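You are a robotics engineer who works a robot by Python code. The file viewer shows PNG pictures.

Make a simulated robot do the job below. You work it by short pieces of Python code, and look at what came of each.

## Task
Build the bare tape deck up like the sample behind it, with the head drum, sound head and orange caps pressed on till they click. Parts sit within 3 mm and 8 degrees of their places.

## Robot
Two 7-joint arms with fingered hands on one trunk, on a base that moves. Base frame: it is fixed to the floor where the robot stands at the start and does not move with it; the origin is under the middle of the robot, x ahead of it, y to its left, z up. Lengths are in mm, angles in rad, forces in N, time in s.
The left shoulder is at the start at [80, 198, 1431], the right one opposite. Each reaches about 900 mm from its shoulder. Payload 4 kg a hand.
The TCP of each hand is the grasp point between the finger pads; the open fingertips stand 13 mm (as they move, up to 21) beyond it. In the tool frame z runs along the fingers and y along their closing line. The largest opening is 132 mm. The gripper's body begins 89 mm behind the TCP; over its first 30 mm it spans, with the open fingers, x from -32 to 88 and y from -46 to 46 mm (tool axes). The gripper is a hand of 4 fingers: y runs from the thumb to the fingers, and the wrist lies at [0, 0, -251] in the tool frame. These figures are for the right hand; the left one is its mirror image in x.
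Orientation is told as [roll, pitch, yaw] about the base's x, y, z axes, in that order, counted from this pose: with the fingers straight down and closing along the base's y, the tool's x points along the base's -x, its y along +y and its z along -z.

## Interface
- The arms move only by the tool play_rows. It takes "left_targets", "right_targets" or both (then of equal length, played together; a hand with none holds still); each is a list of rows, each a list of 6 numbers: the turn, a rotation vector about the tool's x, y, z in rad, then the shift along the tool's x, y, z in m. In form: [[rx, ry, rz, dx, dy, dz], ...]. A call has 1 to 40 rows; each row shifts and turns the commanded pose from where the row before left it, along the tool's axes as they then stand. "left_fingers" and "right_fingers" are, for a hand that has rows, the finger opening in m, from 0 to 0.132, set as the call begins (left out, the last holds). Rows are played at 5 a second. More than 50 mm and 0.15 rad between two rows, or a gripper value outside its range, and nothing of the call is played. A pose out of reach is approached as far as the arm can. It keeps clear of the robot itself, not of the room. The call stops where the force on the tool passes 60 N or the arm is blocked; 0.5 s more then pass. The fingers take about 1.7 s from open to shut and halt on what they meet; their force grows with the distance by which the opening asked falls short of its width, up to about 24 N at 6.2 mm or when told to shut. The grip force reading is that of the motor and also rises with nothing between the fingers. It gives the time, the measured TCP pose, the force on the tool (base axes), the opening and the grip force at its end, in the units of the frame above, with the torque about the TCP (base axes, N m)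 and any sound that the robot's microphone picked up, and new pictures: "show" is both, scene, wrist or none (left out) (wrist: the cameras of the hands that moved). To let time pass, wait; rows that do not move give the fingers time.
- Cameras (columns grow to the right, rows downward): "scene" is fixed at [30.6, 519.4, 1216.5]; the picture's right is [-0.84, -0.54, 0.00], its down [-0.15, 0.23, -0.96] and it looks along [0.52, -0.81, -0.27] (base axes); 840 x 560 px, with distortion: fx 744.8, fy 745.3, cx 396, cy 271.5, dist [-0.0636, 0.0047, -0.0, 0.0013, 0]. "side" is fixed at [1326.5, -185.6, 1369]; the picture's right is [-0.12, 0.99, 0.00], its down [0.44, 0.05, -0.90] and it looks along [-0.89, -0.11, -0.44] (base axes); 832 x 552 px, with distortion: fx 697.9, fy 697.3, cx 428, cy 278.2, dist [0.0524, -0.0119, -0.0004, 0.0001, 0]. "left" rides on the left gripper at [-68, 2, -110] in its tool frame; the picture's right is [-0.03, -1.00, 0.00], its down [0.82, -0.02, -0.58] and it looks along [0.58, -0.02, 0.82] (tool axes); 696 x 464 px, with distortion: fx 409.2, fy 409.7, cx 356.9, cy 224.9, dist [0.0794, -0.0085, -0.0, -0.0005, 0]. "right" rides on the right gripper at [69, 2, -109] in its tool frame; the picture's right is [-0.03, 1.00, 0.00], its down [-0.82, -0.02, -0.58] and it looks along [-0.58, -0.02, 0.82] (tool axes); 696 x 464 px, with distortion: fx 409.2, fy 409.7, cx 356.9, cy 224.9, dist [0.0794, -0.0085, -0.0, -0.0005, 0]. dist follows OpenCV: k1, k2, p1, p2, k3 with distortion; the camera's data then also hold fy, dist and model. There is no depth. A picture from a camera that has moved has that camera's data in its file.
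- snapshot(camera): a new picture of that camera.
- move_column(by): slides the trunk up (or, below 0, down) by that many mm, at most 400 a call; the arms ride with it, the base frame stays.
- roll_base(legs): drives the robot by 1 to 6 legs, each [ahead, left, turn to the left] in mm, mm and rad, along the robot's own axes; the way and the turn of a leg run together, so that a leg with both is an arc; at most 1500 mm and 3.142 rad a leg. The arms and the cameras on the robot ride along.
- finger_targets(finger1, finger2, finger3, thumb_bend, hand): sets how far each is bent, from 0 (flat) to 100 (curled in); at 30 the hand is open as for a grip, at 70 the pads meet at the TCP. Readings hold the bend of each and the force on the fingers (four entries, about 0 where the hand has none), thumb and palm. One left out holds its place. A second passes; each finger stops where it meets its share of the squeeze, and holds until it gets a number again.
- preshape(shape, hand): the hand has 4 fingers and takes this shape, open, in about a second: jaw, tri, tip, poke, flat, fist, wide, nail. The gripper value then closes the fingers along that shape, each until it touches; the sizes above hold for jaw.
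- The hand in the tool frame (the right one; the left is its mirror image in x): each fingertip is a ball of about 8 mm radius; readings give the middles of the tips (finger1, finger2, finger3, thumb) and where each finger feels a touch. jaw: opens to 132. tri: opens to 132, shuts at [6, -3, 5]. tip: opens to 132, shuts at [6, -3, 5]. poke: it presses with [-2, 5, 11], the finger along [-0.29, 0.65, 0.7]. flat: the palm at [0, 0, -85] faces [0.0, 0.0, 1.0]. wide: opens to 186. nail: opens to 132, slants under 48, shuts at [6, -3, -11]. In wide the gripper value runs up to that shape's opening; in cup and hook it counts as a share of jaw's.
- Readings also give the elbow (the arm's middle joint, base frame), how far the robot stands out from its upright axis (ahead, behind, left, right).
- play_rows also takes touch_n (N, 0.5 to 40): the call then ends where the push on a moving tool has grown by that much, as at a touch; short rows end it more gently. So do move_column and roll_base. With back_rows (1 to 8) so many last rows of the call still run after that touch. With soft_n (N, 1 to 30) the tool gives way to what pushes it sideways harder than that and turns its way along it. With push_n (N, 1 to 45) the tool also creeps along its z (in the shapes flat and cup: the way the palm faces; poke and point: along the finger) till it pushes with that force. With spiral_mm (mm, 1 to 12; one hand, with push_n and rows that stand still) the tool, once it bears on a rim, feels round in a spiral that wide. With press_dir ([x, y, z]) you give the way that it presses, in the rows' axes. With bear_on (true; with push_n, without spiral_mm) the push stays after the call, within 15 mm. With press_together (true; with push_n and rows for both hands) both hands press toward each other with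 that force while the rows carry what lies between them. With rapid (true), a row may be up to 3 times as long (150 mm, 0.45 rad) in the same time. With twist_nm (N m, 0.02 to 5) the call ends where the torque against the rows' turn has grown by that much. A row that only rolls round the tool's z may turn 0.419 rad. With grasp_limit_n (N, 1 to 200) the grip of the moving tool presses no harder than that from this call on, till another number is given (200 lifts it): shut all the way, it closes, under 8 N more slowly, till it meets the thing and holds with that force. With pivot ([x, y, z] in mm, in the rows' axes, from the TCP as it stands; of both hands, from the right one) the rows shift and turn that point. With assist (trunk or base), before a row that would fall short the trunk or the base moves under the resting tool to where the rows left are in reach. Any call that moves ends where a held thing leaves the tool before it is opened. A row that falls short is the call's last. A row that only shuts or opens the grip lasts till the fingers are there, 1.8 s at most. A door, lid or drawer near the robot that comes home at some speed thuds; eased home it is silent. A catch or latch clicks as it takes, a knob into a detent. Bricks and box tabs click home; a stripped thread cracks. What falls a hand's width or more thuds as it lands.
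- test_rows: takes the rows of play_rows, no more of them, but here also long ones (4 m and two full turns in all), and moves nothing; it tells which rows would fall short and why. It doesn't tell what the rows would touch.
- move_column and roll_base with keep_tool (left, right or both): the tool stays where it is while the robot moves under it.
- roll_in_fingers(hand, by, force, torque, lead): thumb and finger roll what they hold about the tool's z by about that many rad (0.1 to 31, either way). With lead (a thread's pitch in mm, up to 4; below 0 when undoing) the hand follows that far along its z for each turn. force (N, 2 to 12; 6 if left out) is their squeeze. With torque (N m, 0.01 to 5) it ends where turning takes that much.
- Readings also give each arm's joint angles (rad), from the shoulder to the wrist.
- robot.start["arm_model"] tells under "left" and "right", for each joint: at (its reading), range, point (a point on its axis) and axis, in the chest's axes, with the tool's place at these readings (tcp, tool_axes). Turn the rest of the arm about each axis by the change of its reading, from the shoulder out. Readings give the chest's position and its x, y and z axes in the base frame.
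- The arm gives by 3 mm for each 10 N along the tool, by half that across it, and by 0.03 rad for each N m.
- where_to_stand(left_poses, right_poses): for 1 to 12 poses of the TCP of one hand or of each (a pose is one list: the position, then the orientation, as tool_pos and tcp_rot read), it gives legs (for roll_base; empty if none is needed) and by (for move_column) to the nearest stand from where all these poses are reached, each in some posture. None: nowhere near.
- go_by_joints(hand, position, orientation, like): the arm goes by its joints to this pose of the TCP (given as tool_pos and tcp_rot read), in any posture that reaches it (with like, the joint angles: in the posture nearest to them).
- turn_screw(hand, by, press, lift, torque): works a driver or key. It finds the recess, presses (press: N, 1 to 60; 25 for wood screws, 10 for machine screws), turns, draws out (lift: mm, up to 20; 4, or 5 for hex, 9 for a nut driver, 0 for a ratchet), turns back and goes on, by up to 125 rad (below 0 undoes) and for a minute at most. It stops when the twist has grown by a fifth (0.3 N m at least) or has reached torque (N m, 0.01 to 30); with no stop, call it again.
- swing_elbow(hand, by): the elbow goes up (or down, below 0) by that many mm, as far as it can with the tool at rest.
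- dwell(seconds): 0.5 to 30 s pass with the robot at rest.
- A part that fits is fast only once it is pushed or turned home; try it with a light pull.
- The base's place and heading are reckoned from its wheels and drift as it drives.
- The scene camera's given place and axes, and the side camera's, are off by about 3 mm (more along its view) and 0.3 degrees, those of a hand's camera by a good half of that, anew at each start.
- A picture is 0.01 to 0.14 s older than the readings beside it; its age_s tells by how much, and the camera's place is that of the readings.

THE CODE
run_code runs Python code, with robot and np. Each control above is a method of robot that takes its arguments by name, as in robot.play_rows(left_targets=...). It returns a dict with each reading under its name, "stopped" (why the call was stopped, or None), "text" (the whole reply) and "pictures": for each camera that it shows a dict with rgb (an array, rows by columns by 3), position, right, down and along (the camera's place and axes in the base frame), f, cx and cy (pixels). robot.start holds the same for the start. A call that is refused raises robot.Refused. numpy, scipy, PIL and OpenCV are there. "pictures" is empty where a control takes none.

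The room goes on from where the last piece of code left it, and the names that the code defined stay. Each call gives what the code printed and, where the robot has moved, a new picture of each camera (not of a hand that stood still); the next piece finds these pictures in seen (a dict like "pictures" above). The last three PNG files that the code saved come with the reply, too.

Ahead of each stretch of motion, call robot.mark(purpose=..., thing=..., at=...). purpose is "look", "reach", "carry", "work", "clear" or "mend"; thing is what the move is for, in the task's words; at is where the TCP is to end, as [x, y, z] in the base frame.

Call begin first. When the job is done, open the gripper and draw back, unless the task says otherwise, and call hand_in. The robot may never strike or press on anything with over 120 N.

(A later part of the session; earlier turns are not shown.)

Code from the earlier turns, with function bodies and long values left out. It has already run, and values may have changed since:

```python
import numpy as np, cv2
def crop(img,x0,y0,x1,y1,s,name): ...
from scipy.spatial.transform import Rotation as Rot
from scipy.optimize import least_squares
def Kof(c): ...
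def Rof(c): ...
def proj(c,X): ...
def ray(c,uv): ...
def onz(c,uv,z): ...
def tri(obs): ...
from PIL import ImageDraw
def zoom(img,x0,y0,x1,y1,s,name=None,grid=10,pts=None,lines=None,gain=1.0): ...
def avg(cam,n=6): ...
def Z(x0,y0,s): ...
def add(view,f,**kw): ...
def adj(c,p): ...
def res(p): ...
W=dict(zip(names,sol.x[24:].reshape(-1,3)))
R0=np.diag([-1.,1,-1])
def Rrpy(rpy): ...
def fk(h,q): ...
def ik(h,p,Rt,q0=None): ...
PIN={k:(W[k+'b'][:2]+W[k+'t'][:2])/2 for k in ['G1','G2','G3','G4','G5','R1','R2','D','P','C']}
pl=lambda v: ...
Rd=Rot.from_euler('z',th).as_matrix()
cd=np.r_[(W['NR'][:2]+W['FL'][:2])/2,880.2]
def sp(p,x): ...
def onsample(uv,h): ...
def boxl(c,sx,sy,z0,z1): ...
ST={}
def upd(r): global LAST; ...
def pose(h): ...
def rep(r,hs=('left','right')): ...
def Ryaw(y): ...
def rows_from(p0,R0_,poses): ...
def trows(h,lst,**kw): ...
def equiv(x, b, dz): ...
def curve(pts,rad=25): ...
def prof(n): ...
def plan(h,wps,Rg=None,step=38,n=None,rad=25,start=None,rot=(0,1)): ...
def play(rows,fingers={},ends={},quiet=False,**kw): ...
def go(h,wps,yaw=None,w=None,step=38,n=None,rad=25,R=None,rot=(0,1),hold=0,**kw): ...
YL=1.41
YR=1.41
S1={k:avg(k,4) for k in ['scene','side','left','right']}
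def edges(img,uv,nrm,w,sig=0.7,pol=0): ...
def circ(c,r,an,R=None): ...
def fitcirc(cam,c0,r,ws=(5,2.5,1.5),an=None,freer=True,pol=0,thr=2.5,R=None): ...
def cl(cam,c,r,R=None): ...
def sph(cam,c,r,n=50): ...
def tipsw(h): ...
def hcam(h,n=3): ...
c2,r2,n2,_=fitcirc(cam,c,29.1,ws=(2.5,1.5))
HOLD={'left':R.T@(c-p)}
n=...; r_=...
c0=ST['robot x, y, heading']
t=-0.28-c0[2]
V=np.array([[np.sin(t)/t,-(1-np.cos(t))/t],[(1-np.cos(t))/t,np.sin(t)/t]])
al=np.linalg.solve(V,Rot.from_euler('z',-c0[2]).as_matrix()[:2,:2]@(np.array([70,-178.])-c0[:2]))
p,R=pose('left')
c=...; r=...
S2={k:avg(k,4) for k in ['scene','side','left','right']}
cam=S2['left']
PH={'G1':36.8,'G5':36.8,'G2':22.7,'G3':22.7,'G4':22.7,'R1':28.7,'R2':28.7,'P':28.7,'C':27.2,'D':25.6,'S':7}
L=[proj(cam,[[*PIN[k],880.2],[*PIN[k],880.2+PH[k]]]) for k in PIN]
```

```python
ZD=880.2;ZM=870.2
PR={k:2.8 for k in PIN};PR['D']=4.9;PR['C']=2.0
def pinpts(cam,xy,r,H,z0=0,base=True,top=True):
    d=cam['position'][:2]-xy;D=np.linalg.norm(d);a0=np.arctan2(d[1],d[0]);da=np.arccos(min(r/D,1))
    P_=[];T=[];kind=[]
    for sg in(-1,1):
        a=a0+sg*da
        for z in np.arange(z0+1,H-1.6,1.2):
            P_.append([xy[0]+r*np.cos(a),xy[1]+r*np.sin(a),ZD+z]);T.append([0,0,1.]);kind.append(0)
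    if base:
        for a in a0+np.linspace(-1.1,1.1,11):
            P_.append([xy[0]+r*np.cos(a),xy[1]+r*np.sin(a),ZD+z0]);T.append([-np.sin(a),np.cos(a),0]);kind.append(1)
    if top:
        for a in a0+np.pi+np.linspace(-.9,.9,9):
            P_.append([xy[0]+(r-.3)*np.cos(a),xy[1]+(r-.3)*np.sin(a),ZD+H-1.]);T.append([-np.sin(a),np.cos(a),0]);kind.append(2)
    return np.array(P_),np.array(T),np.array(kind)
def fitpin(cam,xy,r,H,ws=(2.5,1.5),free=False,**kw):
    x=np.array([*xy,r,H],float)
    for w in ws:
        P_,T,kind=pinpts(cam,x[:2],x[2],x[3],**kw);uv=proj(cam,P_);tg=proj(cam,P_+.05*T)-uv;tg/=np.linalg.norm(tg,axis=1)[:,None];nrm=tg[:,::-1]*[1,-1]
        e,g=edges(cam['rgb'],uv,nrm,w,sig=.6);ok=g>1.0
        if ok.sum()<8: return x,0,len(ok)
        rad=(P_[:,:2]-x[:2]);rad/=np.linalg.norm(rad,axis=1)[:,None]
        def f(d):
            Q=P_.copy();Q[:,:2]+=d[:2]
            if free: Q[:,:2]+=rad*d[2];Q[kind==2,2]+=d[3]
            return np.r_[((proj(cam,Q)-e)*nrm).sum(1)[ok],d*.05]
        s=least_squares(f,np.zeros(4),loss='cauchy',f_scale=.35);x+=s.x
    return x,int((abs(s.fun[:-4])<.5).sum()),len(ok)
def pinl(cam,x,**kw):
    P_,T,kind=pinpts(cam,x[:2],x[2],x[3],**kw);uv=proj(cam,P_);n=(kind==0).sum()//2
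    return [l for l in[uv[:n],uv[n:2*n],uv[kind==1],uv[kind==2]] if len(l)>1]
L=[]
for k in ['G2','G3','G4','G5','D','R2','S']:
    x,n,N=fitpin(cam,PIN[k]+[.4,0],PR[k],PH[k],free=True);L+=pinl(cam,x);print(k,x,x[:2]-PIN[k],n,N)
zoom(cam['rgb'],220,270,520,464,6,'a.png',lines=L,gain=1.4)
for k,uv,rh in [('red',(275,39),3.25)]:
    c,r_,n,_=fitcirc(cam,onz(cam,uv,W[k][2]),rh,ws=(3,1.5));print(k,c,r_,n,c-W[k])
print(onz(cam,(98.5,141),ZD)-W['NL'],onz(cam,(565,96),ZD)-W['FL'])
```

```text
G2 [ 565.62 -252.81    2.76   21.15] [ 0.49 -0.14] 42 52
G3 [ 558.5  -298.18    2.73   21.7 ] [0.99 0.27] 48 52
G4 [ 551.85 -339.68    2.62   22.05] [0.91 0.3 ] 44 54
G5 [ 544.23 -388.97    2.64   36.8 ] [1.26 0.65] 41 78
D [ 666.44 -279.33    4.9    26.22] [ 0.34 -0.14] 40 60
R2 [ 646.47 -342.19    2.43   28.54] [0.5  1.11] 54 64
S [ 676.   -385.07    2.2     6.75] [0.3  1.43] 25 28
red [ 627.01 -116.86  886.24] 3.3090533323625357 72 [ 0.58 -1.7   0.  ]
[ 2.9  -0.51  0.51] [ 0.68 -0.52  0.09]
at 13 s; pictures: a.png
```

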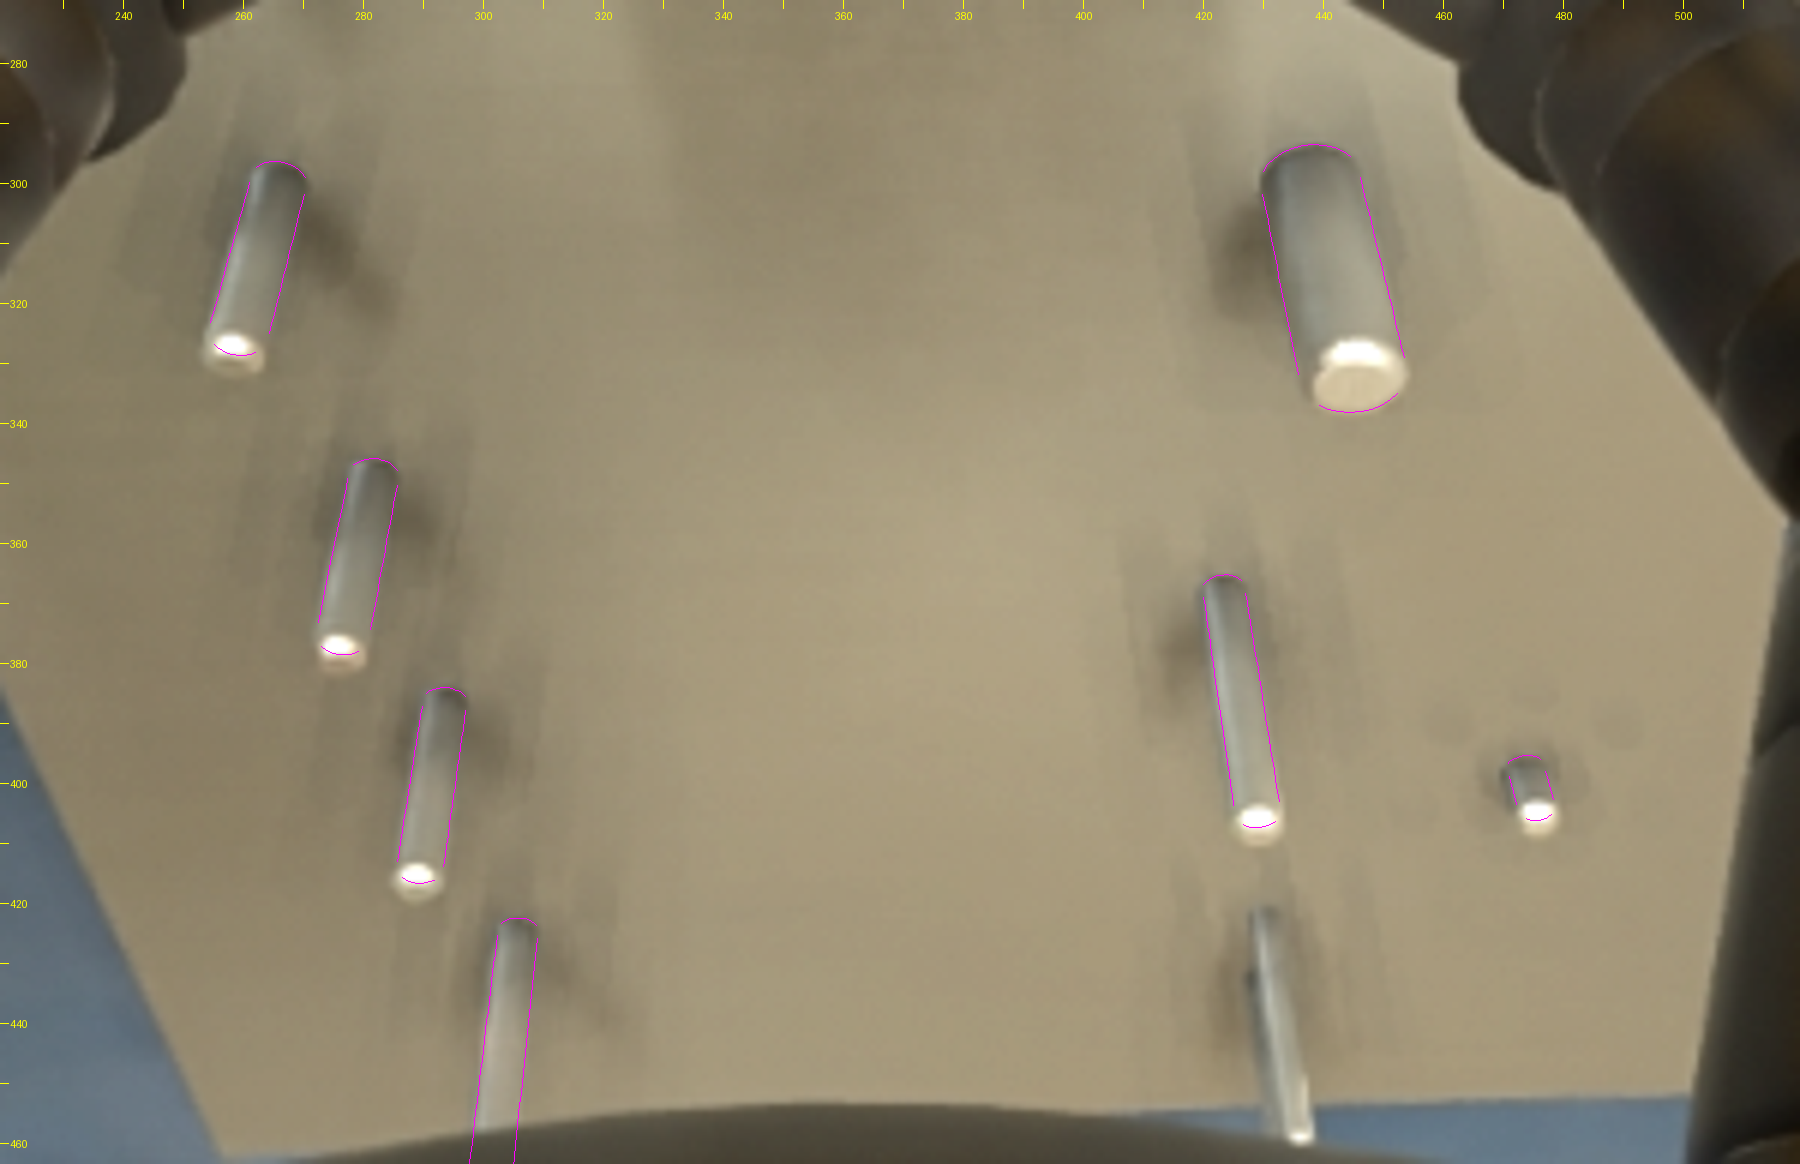

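```python
b=np.array(ST['robot x, y, heading'])
for dz in (0,-40,-60,-80):
    print('dz',dz)
    for h,lst in [('left',[[666,-279,940,1.41],[666,-279,895,1.41],[463,38,935,1.41],[463,38,880,1.41],[463,38,935,1.41],[677,-392,930,1.41],[677,-392,893,1.41],[484,-52,945,1.41],[637,-431,895,1.41]]),
                  ('right',[[439,-488,930,1.41],[439,-488,882,1.41],[666,-279,940,1.41],[666,-279,905,1.41],[622,-672,930,1.41],[622,-672,882,1.41],[668,-550,882,1.41],[667,-206,910,1.41],[376,-579,945,1.41],[420,-380,945,1.41]])]:
        p,R=pose(h)
        t=robot.test_rows(**{h+'_targets':rows_from(p,R,[(np.array([x[0],x[1],x[2]-dz],float),Ryaw(x[3])) for x in lst])})['text'];print(h,t.split('\n')[0])
print(ST['trunk travel left (down, up)'])
```

```text
dz 0
left left hand would fall short: row 7, 9 (row 7: the arm is stretched; short by 38.0 mm and 0.0 rad; the last pose is in reach with the trunk moved by -50.0 mm; with assist the robot looks for a place from which the rows are in reach)
right right hand would fall short: row 6, 7, 8, 9, 10 (row 6: the arm is stretched; short by 28.0 mm and 0.0 rad; another posture of the arm reaches the last pose; with assist the robot looks for a place from which the rows are in reach)
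dz -40
left every row is in reach
right right hand would fall short: row 8, 9 (row 8: the arm would meet the other arm; short by 55.0 mm and 0.0 rad; another posture of the arm reaches the last pose; with assist the robot looks for a place from which the rows are in reach)
dz -60
left every row is in reach
right right hand would fall short: row 8 (row 8: the arm would meet the other arm; short by 42.0 mm and 0.0 rad; another posture of the arm reaches the last pose; with assist the robot looks for a place from which the rows are in reach)
dz -80
left left hand would fall short: row 3, 5, 8 (row 3: the arm would meet the robot's body; short by 12.0 mm and 0.0 rad; another posture of the arm reaches the last pose; with assist the robot looks for a place from which the rows are in reach)
right right hand would fall short: row 8, 9 (row 8: the arm would meet the other arm; short by 38.0 mm and 0.0 rad; another posture of the arm reaches the last pose; with assist the robot looks for a place from which the rows are in reach)
[-833.0, 7.0]
at 13 s; pictures: scene, side
```

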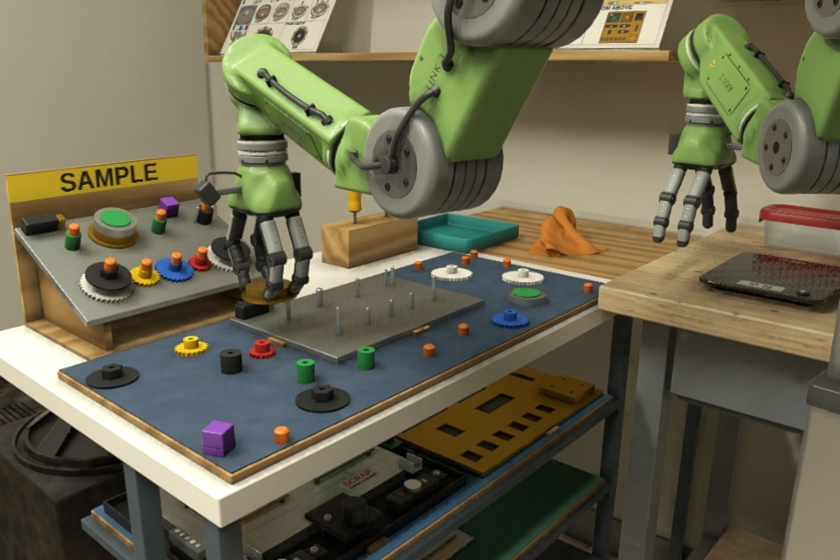

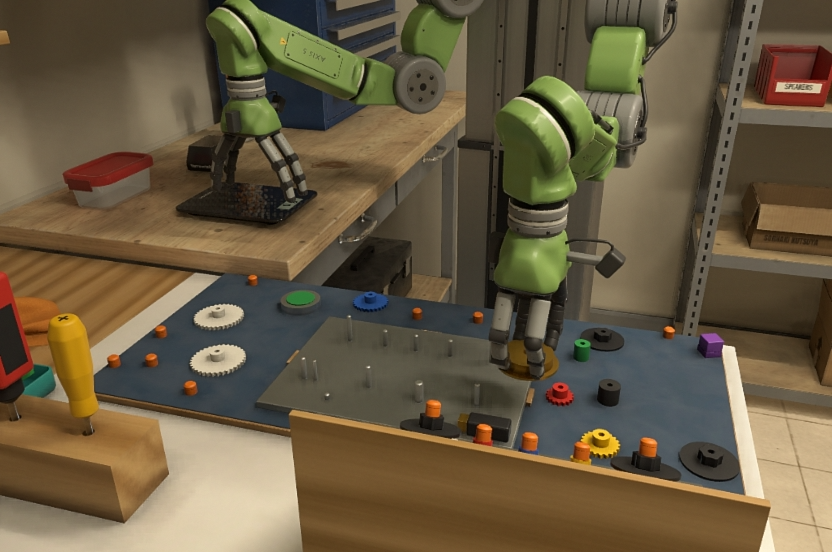

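```python
PR={k:2.75 for k in PIN};PR['D']=4.9;PR['C']=2.0
PH.update(G2=23.2,G3=23.2,G4=23.2,G1=37.3,G5=37.3,R1=29.3,R2=29.3,P=29.3,D=26.2,S=8)
MT={'left':(np.array([-68.,2.3,-110]),np.array([[-0.026,-0.9997,-0.001],[0.8158,-0.0205,-0.578],[0.578,-0.0158,0.8159]])),
    'right':(np.array([68.6,2.,-109]),np.array([[-0.026,0.9997,0.0],[-0.8154,-0.0212,-0.5785],[-0.5784,-0.0156,0.8157]]))}
for h in MT:
    u,s,vt=np.linalg.svd(MT[h][1]);MT[h]=(MT[h][0],u@vt)
def camat(cam,h,p,R):
    d=dict(cam);d['position']=p+R@MT[h][0];d['right'],d['down'],d['along']=MT[h][1]@R.T;return d
def tcpof(cam,h):
    R=(MT[h][1].T@Rof(cam)).T;return cam['position']-R@MT[h][0],R
def rpy(R): return Rot.from_matrix(R@R0).as_euler('xyz')
def toolcam(cam,h): return camat(cam,h,np.zeros(3),np.eye(3))
print(tcpof(S2['left'],'left')[0],pose('left')[0],tcpof(S2['right'],'right')[0],pose('right')[0])
tc=toolcam(S2['left'],'left')
for z in (2,3,4):
    c,r_,n,_=fitcirc(tc,onz(tc,(359,195),z),5.44,ws=(3,1.5));print(c,r_,n,fitcirc(tc,c,29.,ws=(2.5,1.5)))
def both(L=None,Rr=None,**kw):
    rows={};ends={};fg={}
    spec={h:s for h,s in(('left',L),('right',Rr)) if s}
    mk=lambda h,s,n:plan(h,s['wps'],Ryaw(s['yaw']) if 'yaw' in s else s.get('R'),s.get('step',38),n,s.get('rad',25),rot=s.get('rot',(0,1)))
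    for h,s in spec.items():
        rows[h],ends[h]=mk(h,s,s.get('n'));rows[h]=[[0.]*6]*s.get('wait',0)+rows[h]
        if 'w' in s: fg[h]=s['w']
    return play(rows,fg,ends,**kw)
robot.mark(purpose='carry',thing='brass drum base',at=[666,-279,933])
r=both(dict(wps=[[664,-255,947],[666.4,-279.3,933]],yaw=YL,step=25),dict(wps=[[400,-512,960],[439,-488.5,928]],yaw=YR,w=66))
```

```text
[ 649.41 -157.91  947.84] [ 650.6 -156.8  949.6] [ 235.12 -612.98  985.78] [ 235.4 -613.5  985.2]
[-0.02 -0.15  2.  ] 5.407142765575529 72 (array([-0.06, -0.18,  2.  ]), np.float64(28.73774419101109), 58, 72)
[ 0.58 -0.17  3.  ] 5.455422447475803 72 (array([ 0.55, -0.2 ,  3.  ]), np.float64(28.99438920094422), 58, 72)
[ 1.19 -0.19  4.  ] 5.5037011979959996 72 (array([ 1.15, -0.22,  4.  ]), np.float64(29.25090083190569), 58, 72)
t 17.2 stopped None
left tool_pos=[665.6, -274.8, 933.9] tcp_rot=[-0.003, 0.007, 1.409] contact_force=[0.2, 0.0, -2.3] ft_torque=[-0.03, -0.01, 0.0] width=40.7 grasp_force=23.9 finger forces=[22.6, 22.8, 21.6, 0.1, 23.4, 0.1] fingertips=[[-18.5, 28.0, 4.4], [18.1, 28.1, 5.1], [17.7, -28.2, 4.3], [-18.6, -27.2, 4.9]] joint angles=[-0.237, 0.716, -0.208, 1.211, 2.416, 2.121, -0.377]
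right tool_pos=[437.0, -483.8, 928.9] tcp_rot=[0.003, 0.006, 1.412] contact_force=[0.6, 0.1, 0.6] ft_torque=[-0.01, 0.05, 0.02] width=66.7 grasp_force=0.1 finger forces=[0.0, 0.1, 0.1, 0.0, 0.0, 0.0] fingertips=[[17.8, 41.2, 6.1], [-17.4, 40.1, 6.8], [-18.6, -41.1, 5.3], [17.8, -40.8, 5.2]] joint angles=[-0.019, -0.34, 0.791, 1.375, 2.293, 2.302, -0.941]
  >> left_touch [[-15.4, 24.5, 5.3], [15.5, 23.2, 4.7], [15.7, -23.7, 5.2], [-17.2, -23.1, 5.0]]
  >> left joints allow a turn about the tool's z of [2.618, -3.316]
  >> right joints allow a turn about the tool's z of [4.014, -2.269]
  err left [-0.8  4.5  0.9]
  err right [-2.   4.7  0.9]
at 17 s; pictures: scene, right, left, side
```

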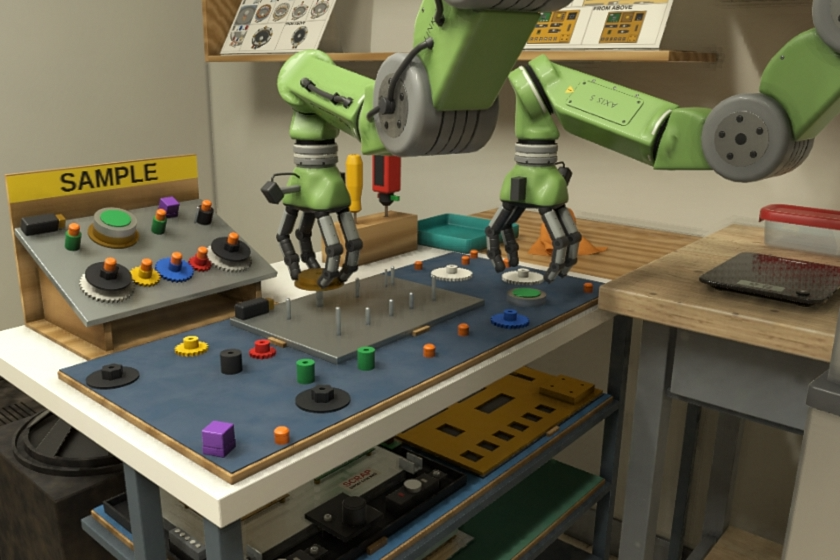

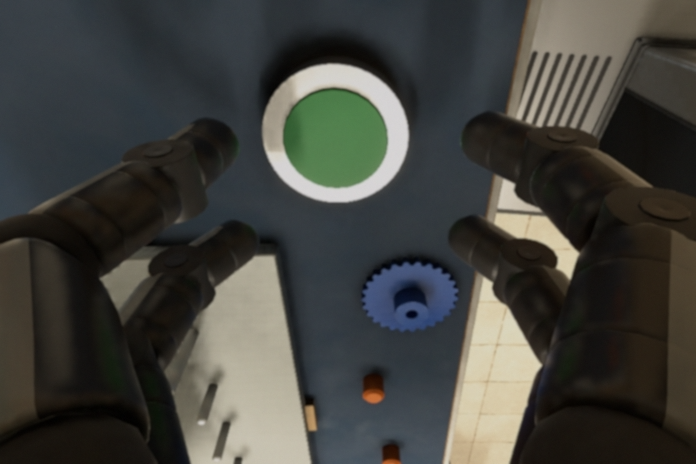

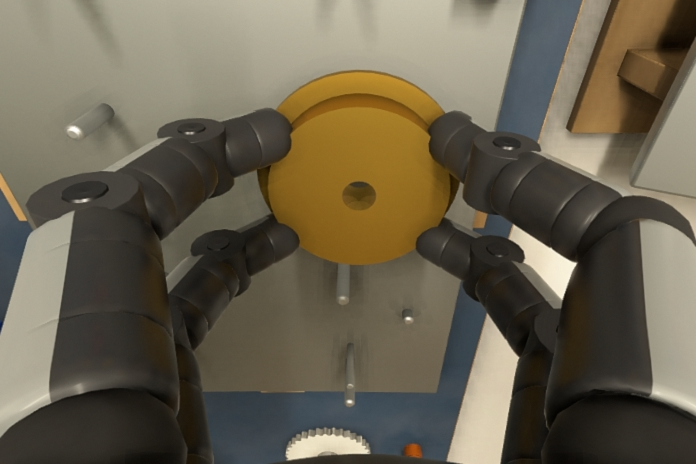

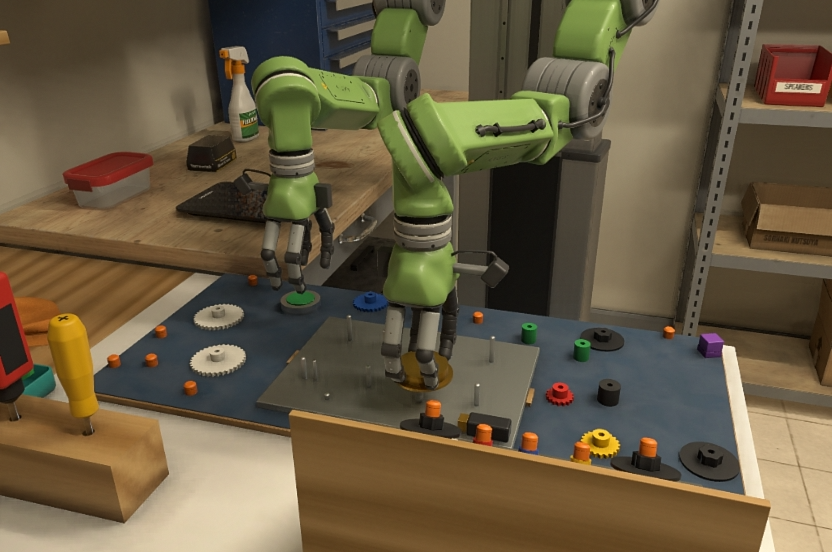

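```python
def avgpose(cam,h):
    p1,R1=tcpof(cam,h);p2,R2=pose(h)
    return camat(cam,h,(p1+p2)/2,Rot.from_matrix([R1,R2]).mean().as_matrix())
def F_pin(k,z0=0,base=True,top=False,H=None): return lambda cam:pinpts(cam,PIN[k],PR[k],H or PH[k],z0=z0,base=base,top=top)[:2]
def F_circ(c,r,a0=0,a1=2*np.pi,n=36):
    an=np.linspace(a0,a1,n,endpoint=False)
    return lambda cam:(circ(c,r,an),np.stack([-np.sin(an),np.cos(an),0*an],1))
def F_line(a,b,n=20):
    a,b=np.array(a,float),np.array(b,float)
    return lambda cam:(np.linspace(a,b,n),np.tile((b-a)/np.linalg.norm(b-a),(n,1)))
def dk(u,v,z=0): return cd+Rd@np.array([u,v,z])
def locate(cam,feats,ws=(4,2.5,1.5,1.2),sp=1.5,sr=.003,name=None,box=None,s=3,gain=1.3,x0=None):
    p=np.zeros(6) if x0 is None else np.r_[x0,0,0,0]
    for w in ws:
        c=adj(cam,p);Ps=[];Ts=[];ids=[]
        for i,(k,f) in enumerate(feats.items()):
            a,b=f(c);Ps.append(a);Ts.append(b);ids+=[i]*len(a)
        Ps=np.vstack(Ps);Ts=np.vstack(Ts);ids=np.array(ids)
        uv=proj(c,Ps);tg=proj(c,Ps+.05*Ts)-uv;tg/=np.linalg.norm(tg,axis=1)[:,None];nrm=tg[:,::-1]*[1,-1]
        e,g=edges(c['rgb'],uv,nrm,w,sig=.6);ok=g>1.
        fs=max(.35,w/4)
        def f(q):
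            d=((proj(adj(cam,q),Ps)-e)*nrm).sum(1)[ok]
            return np.r_[np.sign(d)*np.sqrt(np.log1p((d/fs)**2))*.6,q[:3]/sp,q[3:]/sr]
        p=least_squares(f,p,x_scale=[1,1,1,.003,.003,.003]).x
    c=adj(cam,p);d=((proj(c,Ps)-e)*nrm).sum(1)
    print('locate',p[:3],p[3:]*1000,{k:f'{(ok&(abs(d)<.6))[ids==i].sum()}/{(ids==i).sum()}' for i,k in enumerate(feats)})
    if name:
        box=box or (0,0,696,464);im=zoom(c['rgb'],*box,s,gain=gain);dr=ImageDraw.Draw(im)
        for (u,v),good in zip(proj(c,Ps),ok&(abs(d)<.6)):
            X=(u-box[0]+.5)*s;Y=(v-box[1]+.5)*s;dr.ellipse([X-1,Y-1,X+1,Y+1],fill=(255,0,255) if good else (0,255,255))
        im.save(name)
    return c
PICS=[]
def grab(h,n=4):
    c=avgpose(avg(h,n),h);PICS.append((h,ST['time_s'],c,pose(h)));return c
cam=grab('left')
for k,uv in [('G1',(105,112)),('S',(407,312)),('C',(350,346))]: print(k,onz(cam,uv,ZD)[:2]-PIN[k])
cL=locate(cam,{'G1':F_pin('G1'),'S':F_pin('S'),'R2':F_pin('R2',z0=6,base=False),'edgeR':F_line(dk(-25,-150),dk(100,-150)),'edgeF':F_line(dk(105,-140),dk(105,-50)),'edgeF2':F_line(dk(105,55),dk(105,80))},name='a.png',box=(40,0,560,440),s=3)
print(tcpof(cL,'left')[0],rpy(tcpof(cL,'left')[1])*1000,pose('left')[0])
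```

```text
G1 [ -6.1 -54.9]
S [ 3.11 -0.85]
C [ 2.9  -2.19]
locate [ 1.16 -0.57 -0.46] [0.04 0.09 0.37] {'G1': '0/69', 'S': '7/21', 'R2': '16/36', 'edgeR': '15/20', 'edgeF': '1/20', 'edgeF2': '1/20'}
[ 666.64 -275.26  933.04] [  -1.71    5.73 1408.83] [ 665.6 -274.8  933.9]
at 17 s; pictures: a.png
```

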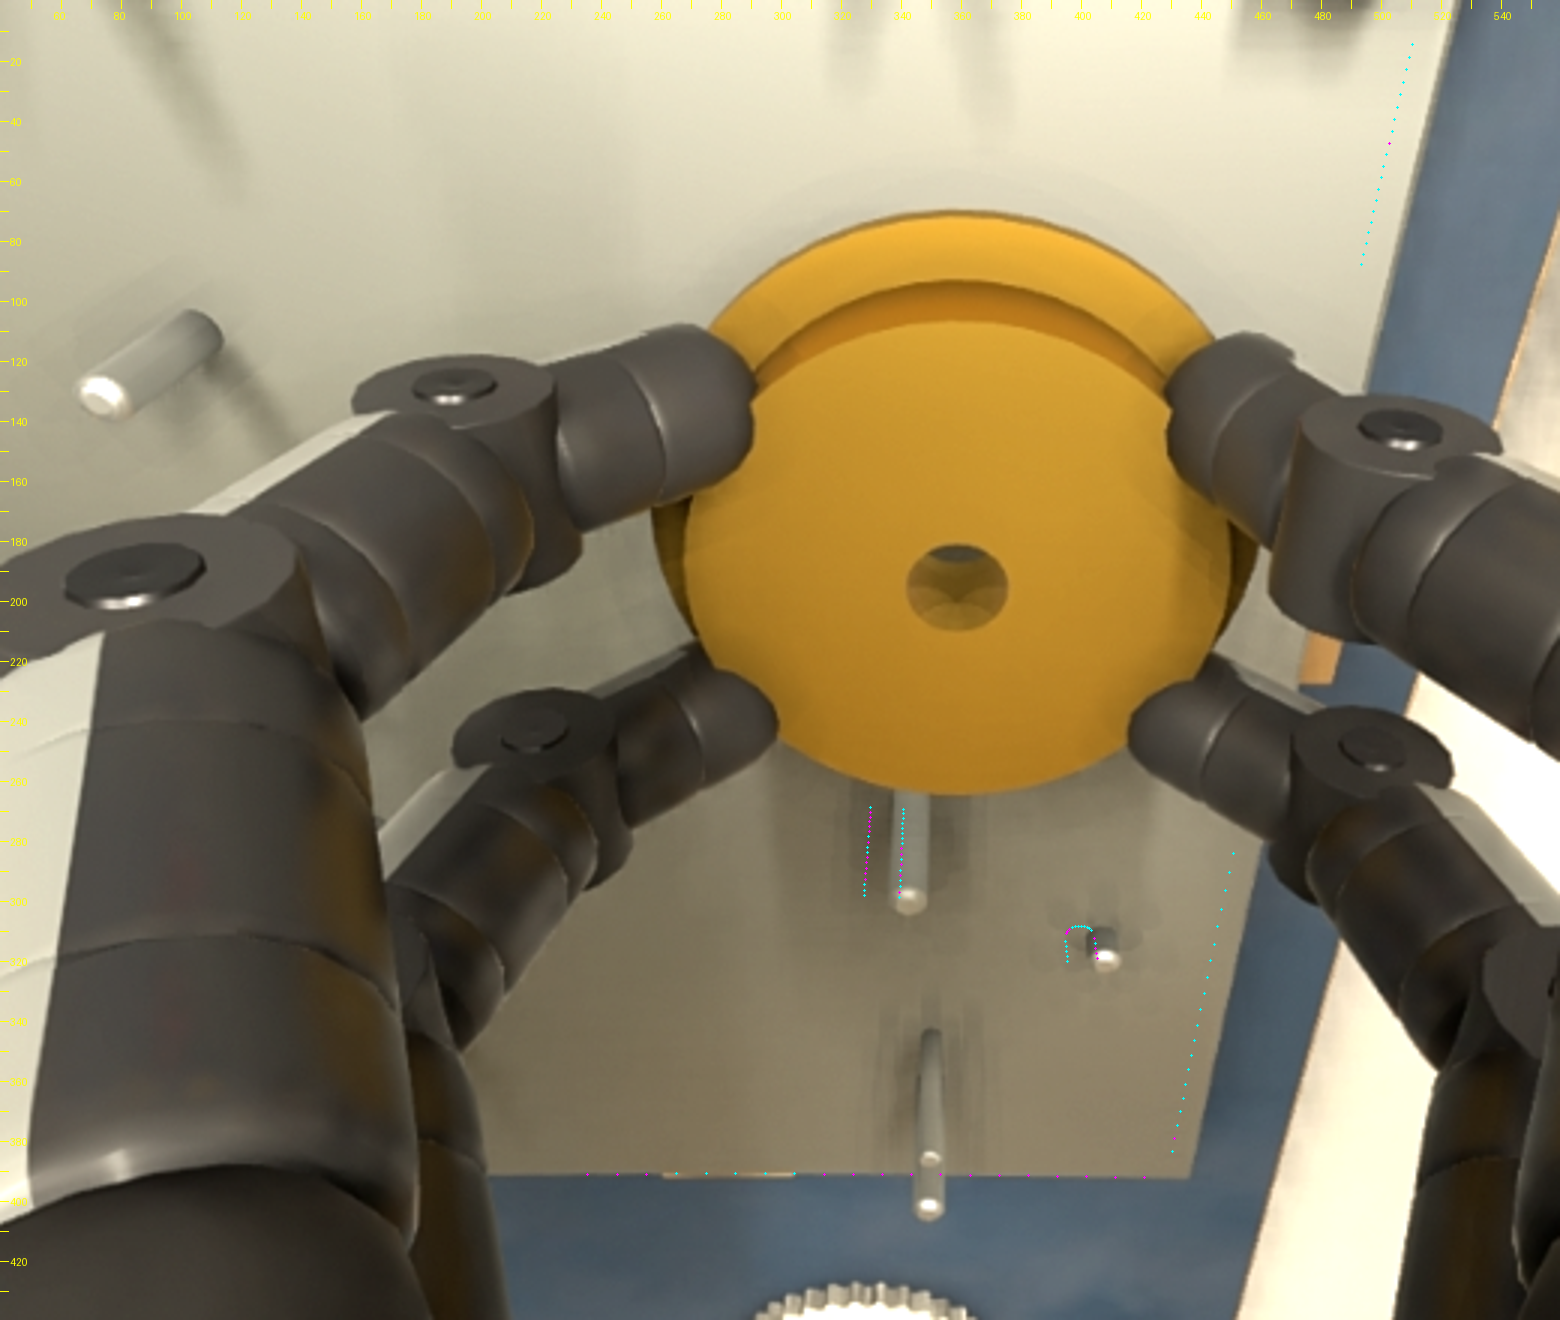

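```python
def coarse(cam,feats,rng=6,st=.5,cap=6):
    f=cam['rgb'].astype(np.float32);g=cv2.GaussianBlur(f,(0,0),.9)
    gx=cv2.Sobel(g,cv2.CV_32F,1,0,ksize=1)/2;gy=cv2.Sobel(g,cv2.CV_32F,0,1,ksize=1)/2
    ab=[fn(cam) for fn in feats.values()];Ps=np.vstack([a for a,b in ab]);Ts=np.vstack([b for a,b in ab])
    uv=proj(cam,Ps);tg=proj(cam,Ps+.05*Ts)-uv;tg/=np.linalg.norm(tg,axis=1)[:,None];nrm=tg[:,::-1]*[1,-1]
    best=(-1,None)
    for dx in np.arange(-rng,rng+.01,st):
        for dy in np.arange(-rng,rng+.01,st):
            uv=proj(cam,Ps-[dx,dy,0]).astype(np.float32);mx,my=uv[None,:,0].copy(),uv[None,:,1].copy()
            a=cv2.remap(gx,mx,my,cv2.INTER_LINEAR)[0];b=cv2.remap(gy,mx,my,cv2.INTER_LINEAR)[0]
            n_=np.linalg.norm(a*nrm[:,:1]+b*nrm[:,1:],axis=1);t_=np.linalg.norm(a*tg[:,:1]+b*tg[:,1:],axis=1)
            v=np.maximum(n_-t_,0);sc=(v/(v+cap)).sum()
            if sc>best[0]:best=(sc,[dx,dy,0])
    return np.array(best[1])
def loc(cam,feats,rng=6,**kw):
    x0=coarse(cam,feats,rng);print('coarse',x0)
    return locate(cam,feats,x0=x0,ws=(2.5,1.8,1.3,1.2),sp=2.5,**kw)
FT={'G2':F_pin('G2'),'S':F_pin('S'),'R2':F_pin('R2',z0=6,base=False),'C':F_pin('C'),'edgeR':F_line(dk(-25,-150),dk(100,-150)),'edgeF':F_line(dk(105,-140),dk(105,-50)),'edgeF2':F_line(dk(105,55),dk(105,80))}
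cL=loc(cam,FT,name='a.png',box=(40,0,560,440),s=3)
print(tcpof(cL,'left')[0],rpy(tcpof(cL,'left')[1])*1000,pose('left')[0])
for k in ['G2','S','C']: print(k,fitpin(cL,PIN[k],PR[k],PH[k],top=False,ws=(1.5,1.2))[0][:2]-PIN[k])
c,r_,n,_=fitcirc(cL,onz(cL,(359,195),tcpof(cL,'left')[0][2]-2.7),5.44,ws=(3,1.5));print(c,r_,fitcirc(cL,c,29.,ws=(2.5,1.5)),PIN['D'])
camR=grab('right')
for k,uv,rh in [('blue',(412,314),3.25),('drum',(336,138),20)]:
    c,r_,n,_=fitcirc(camR,onz(camR,uv,W[k][2]),rh,ws=(4,1.5));print(k,c,r_,n,c-W[k])
print(fitcirc(camR,c-[0,0,1],29,ws=(4,1.5)))
```

```text
coarse [-3.  0.  0.]
locate [-1.82 -0.59 -0.42] [ 1.78  3.3  -5.16] {'G2': '38/47', 'S': '13/21', 'R2': '20/36', 'C': '36/53', 'edgeR': '14/20', 'edgeF': '17/20', 'edgeF2': '20/20'}
[ 662.93 -275.04  932.99] [   1.75    4.54 1403.32] [ 665.6 -274.8  933.9]
G2 [0.02 0.  ]
S [-0.3   0.06]
C [-0.05  0.  ]
[ 662.99 -275.46  930.29] 5.444562964299543 (array([ 663.02, -275.46,  930.29]), np.float64(28.98009708668024), 55, 72) [ 666.1  -279.19]
blue [ 426.25 -383.16  886.22] 2.937392014513861 72 [5.49 3.65 0.  ]
drum [ 445.54 -485.77  883.65] 21.20231876461749 72 [6.46 2.71 0.  ]
(array([ 445.53, -485.73,  882.65]), np.float64(29.470625907750232), 72, 72)
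at 17 s; pictures: a.png
```

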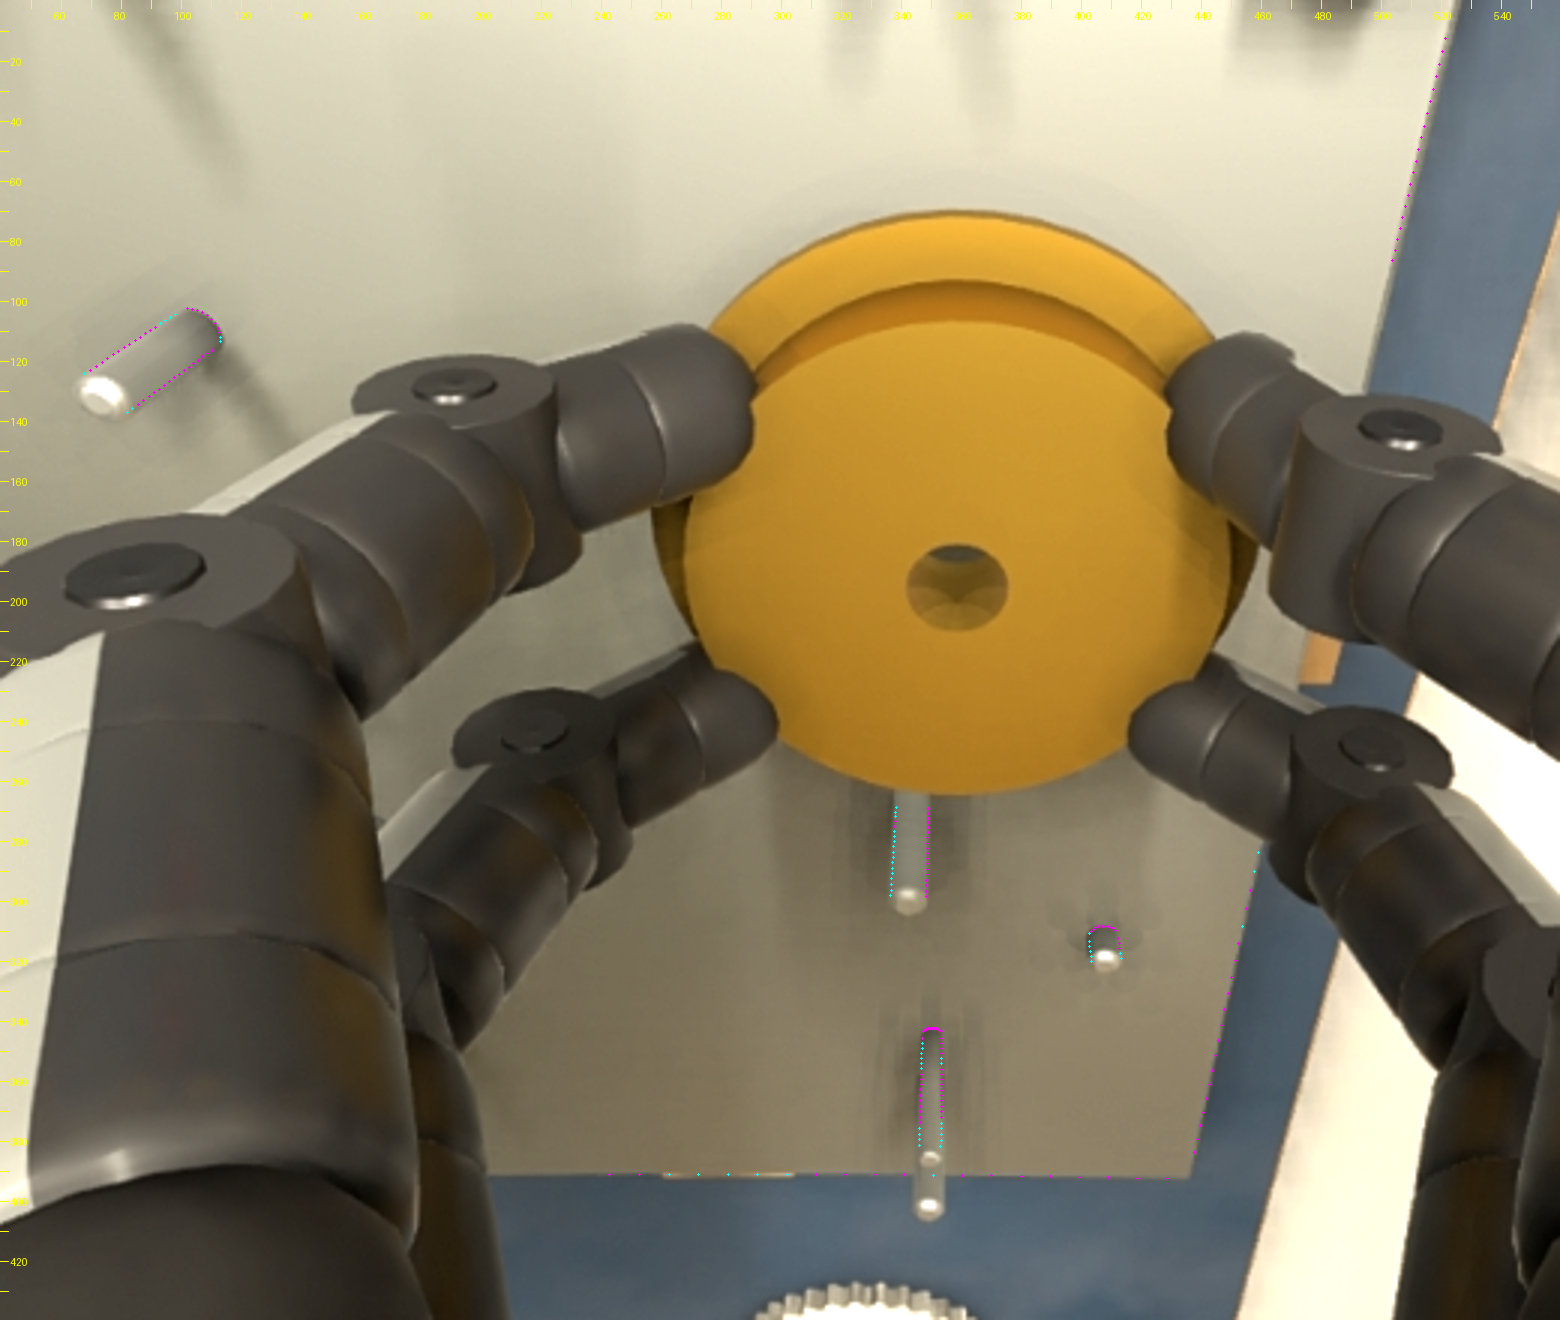

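```python
def drows(h,deltas,R=None):
    R=pose(h)[1] if R is None else R
    return [[0.,0.,0.,*map(float,R.T@np.array(d,float)/1000)] for d in deltas]
def brief(r,h):
    keys=('tool_pos','contact_force','ft_torque','width','grasp_force','finger forces')
    print('t',r.get('time_s'),'stopped:',r['stopped'],*[f"{k}={ST[h+'_'+k]}" for k in keys])
    for k in r:
        if k not in robot.start and 'joints allow' not in k and not k.startswith('right' if h=='left' else 'left'): print('  >>',k,r[k])
def dplay(h,deltas,w=None,R=None,**kw):
    r=play({h:drows(h,deltas,R)},{} if w is None else {h:w},quiet=True,**kw);brief(r,h);return r
robot.mark(purpose='carry',thing='brass drum base',at=[668.7,-278.5,899])
Rl=tcpof(cL,'left')[1]
r=dplay('left',[[2,-2.4,-1.5],[1.1,-1.3,-2.5],[0,0,-2]]+[[0,0,-4]]*7+[[0,0,-1.5]]*2,R=Rl,touch_n=6)
print(r['text'])
```

```text
t 20.6 stopped: stopped in row 12 (left hand): the force on the tool changed by as much as was asked; the commanded pose now lies on the row's line, as far along as the tool got tool_pos=[669.6, -279.1, 900.9] contact_force=[0.1, 0.8, -1.6] ft_torque=[0.01, 0.0, 0.03] width=41.2 grasp_force=24.2 finger forces=[24.5, 24.4, 22.7, 0.1, 25.2, 0.1]
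  >> left_touch [[-15.8, 24.3, 5.1], [16.7, 23.6, 4.4], [15.5, -23.4, 4.7], [-16.2, -22.5, 4.4]]
  >> stopped in row 12 (left hand) the force on the tool changed by as much as was asked; the commanded pose now lies on the row's line, as far along as the tool got
time_s: 20.6
left_tool_pos: [669.6, -279.1, 900.9]
left_tcp_rot: [-0.003, 0.005, 1.409]
left_contact_force: [0.1, 0.8, -1.6]
left_ft_torque: [0.01, 0.0, 0.03]
left_width: 41.2
left_grasp_force: 24.2
left_shape: jaw
left_bend: [58.0, 58.0, 59.0, 57.0]
left_finger forces: [24.5, 24.4, 22.7, 0.1, 25.2, 0.1]
left_fingertips: [[-18.5, 28.0, 4.4], [18.1, 28.1, 5.1], [17.3, -27.3, 3.6], [-19.4, -26.6, 4.8]]
left_touch: [[-15.8, 24.3, 5.1], [16.7, 23.6, 4.4], [15.5, -23.4, 4.7], [-16.2, -22.5, 4.4]]
left_joint angles: [-0.241, 0.761, -0.239, 1.066, 2.52, 1.927, -0.269]
left_elbow: [401.4, -126.7, 1184.0]
right_tool_pos: [437.4, -483.6, 929.2]
right_tcp_rot: [0.003, 0.006, 1.412]
right_contact_force: [0.2, 0.3, -0.2]
right_ft_torque: [0.03, 0.0, 0.03]
right_width: 66.7
right_grasp_force: 0.1
right_shape: jaw
right_bend: [50.0, 50.0, 50.0, 50.0]
right_finger forces: [0.1, 0.0, 0.0, 0.0, 0.0, 0.0]
right_fingertips: [[17.8, 41.2, 6.1], [-17.8, 41.5, 4.8], [-18.6, -41.1, 5.3], [17.8, -40.8, 5.2]]
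right_joint angles: [-0.021, -0.339, 0.791, 1.374, 2.293, 2.304, -0.941]
right_elbow: [141.6, -404.2, 1140.3]
left joints allow a turn about the tool's z of: [2.618, -3.142]
trunk travel left (down, up): [-843.0, -3.0]
robot x, y, heading: [70.9, -174.1, -0.277]
stands out: [671.0, 275.0, 279.0, 287.0]
chest position: [73.3, -182.4, 1432.8]
chest axes: [[0.962, -0.2731, -0.0025], [0.2731, 0.962, 0.0003], [0.0023, -0.001, 1.0]]
stopped in row 12 (left hand): the force on the tool changed by as much as was asked; the commanded pose now lies on the row's line, as far along as the tool got
at 21 s; pictures: scene, left, side
```

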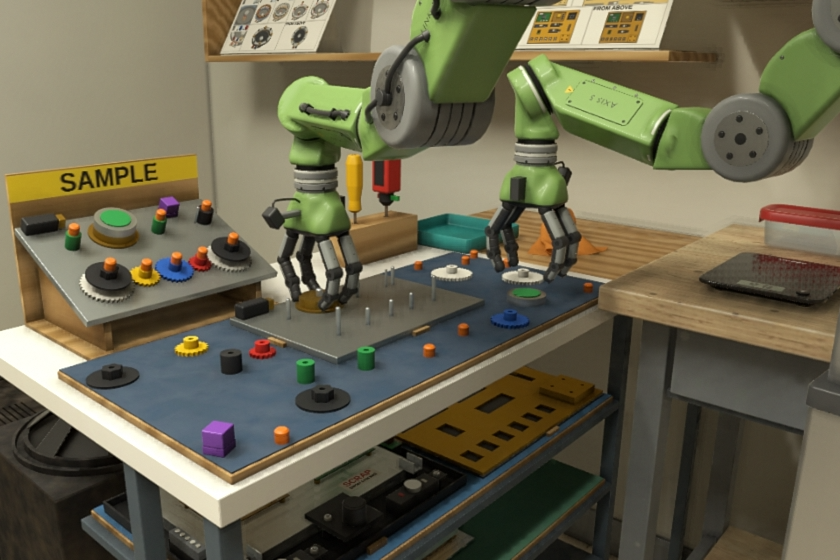

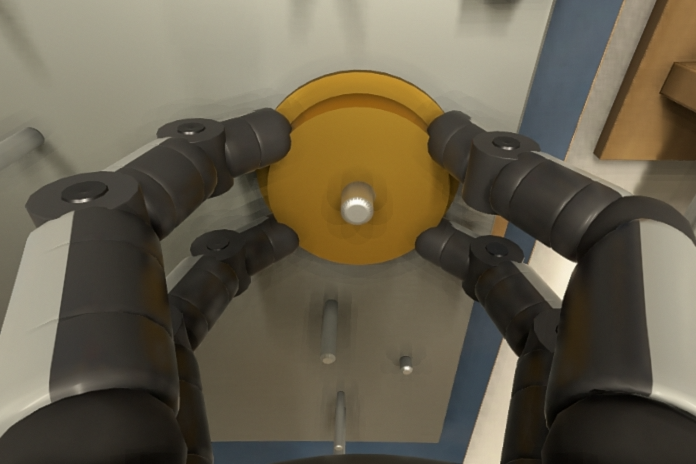

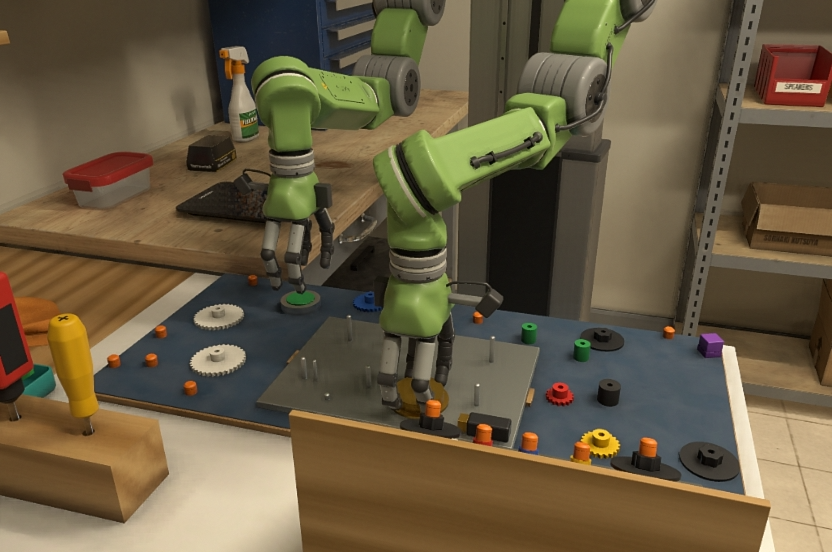

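```python
cam=grab('left')
cL=loc(cam,{'S':F_pin('S'),'R2':F_pin('R2'),'C':F_pin('C'),'G2':F_pin('G2',H=12),'edgeR':F_line(dk(-15,-150),dk(100,-150)),'edgeF':F_line(dk(105,-140),dk(105,-60)),'edgeF2':F_line(dk(105,55),dk(105,80))})
pl=tcpof(cL,'left')[0];print(pl,pose('left')[0],fitcirc(cL,[*PIN['D'],pl[2]-2.7],29.,ws=(3,1.5)),PIN['D'])
tc=toolcam(camR,'right')
L=[sph(tc,t,8) for t in [[18,41,6],[-18,41,6],[-18,-41,6],[18,-41,6]]]
zoom(tc['rgb'],160,50,560,340,4,'a.png',lines=L,gain=2.2)
cR=loc(camR,{'G4':F_pin('G4'),'G3':F_pin('G3'),'edgeN':F_line(dk(-105,-140),dk(-105,60)),'blue':F_circ(W['blue'],3.25),'drum':F_circ(W['drum'],21.2)},rng=8,name='b.png',s=2,gain=1.8)
print(tcpof(cR,'right')[0],rpy(tcpof(cR,'right')[1])*1000,pose('right')[0])
```

```text
coarse [-3.5  0.   0. ]
locate [-1.98 -0.45 -0.55] [ 0.9   5.79 -5.31] {'S': '15/21', 'R2': '48/57', 'C': '31/53', 'G2': '16/27', 'edgeR': '19/20', 'edgeF': '13/20', 'edgeF2': '20/20'}
[ 667.05 -279.32  898.97] [ 669.6 -279.1  900.9] (array([ 666.93, -279.68,  896.27]), np.float64(28.95663430271228), 55, 72) [ 666.1  -279.19]
coarse [-6. -3.  0.]
locate [-6.41 -2.15 -0.23] [-2.41  0.69 -2.92] {'G4': '46/47', 'G3': '47/47', 'edgeN': '4/20', 'blue': '17/36', 'drum': '32/36'}
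[ 430.98 -486.11  928.96] [   1.8     9.02 1409.61] [ 437.4 -483.6  929.2]
at 21 s; pictures: a.png, b.png
```

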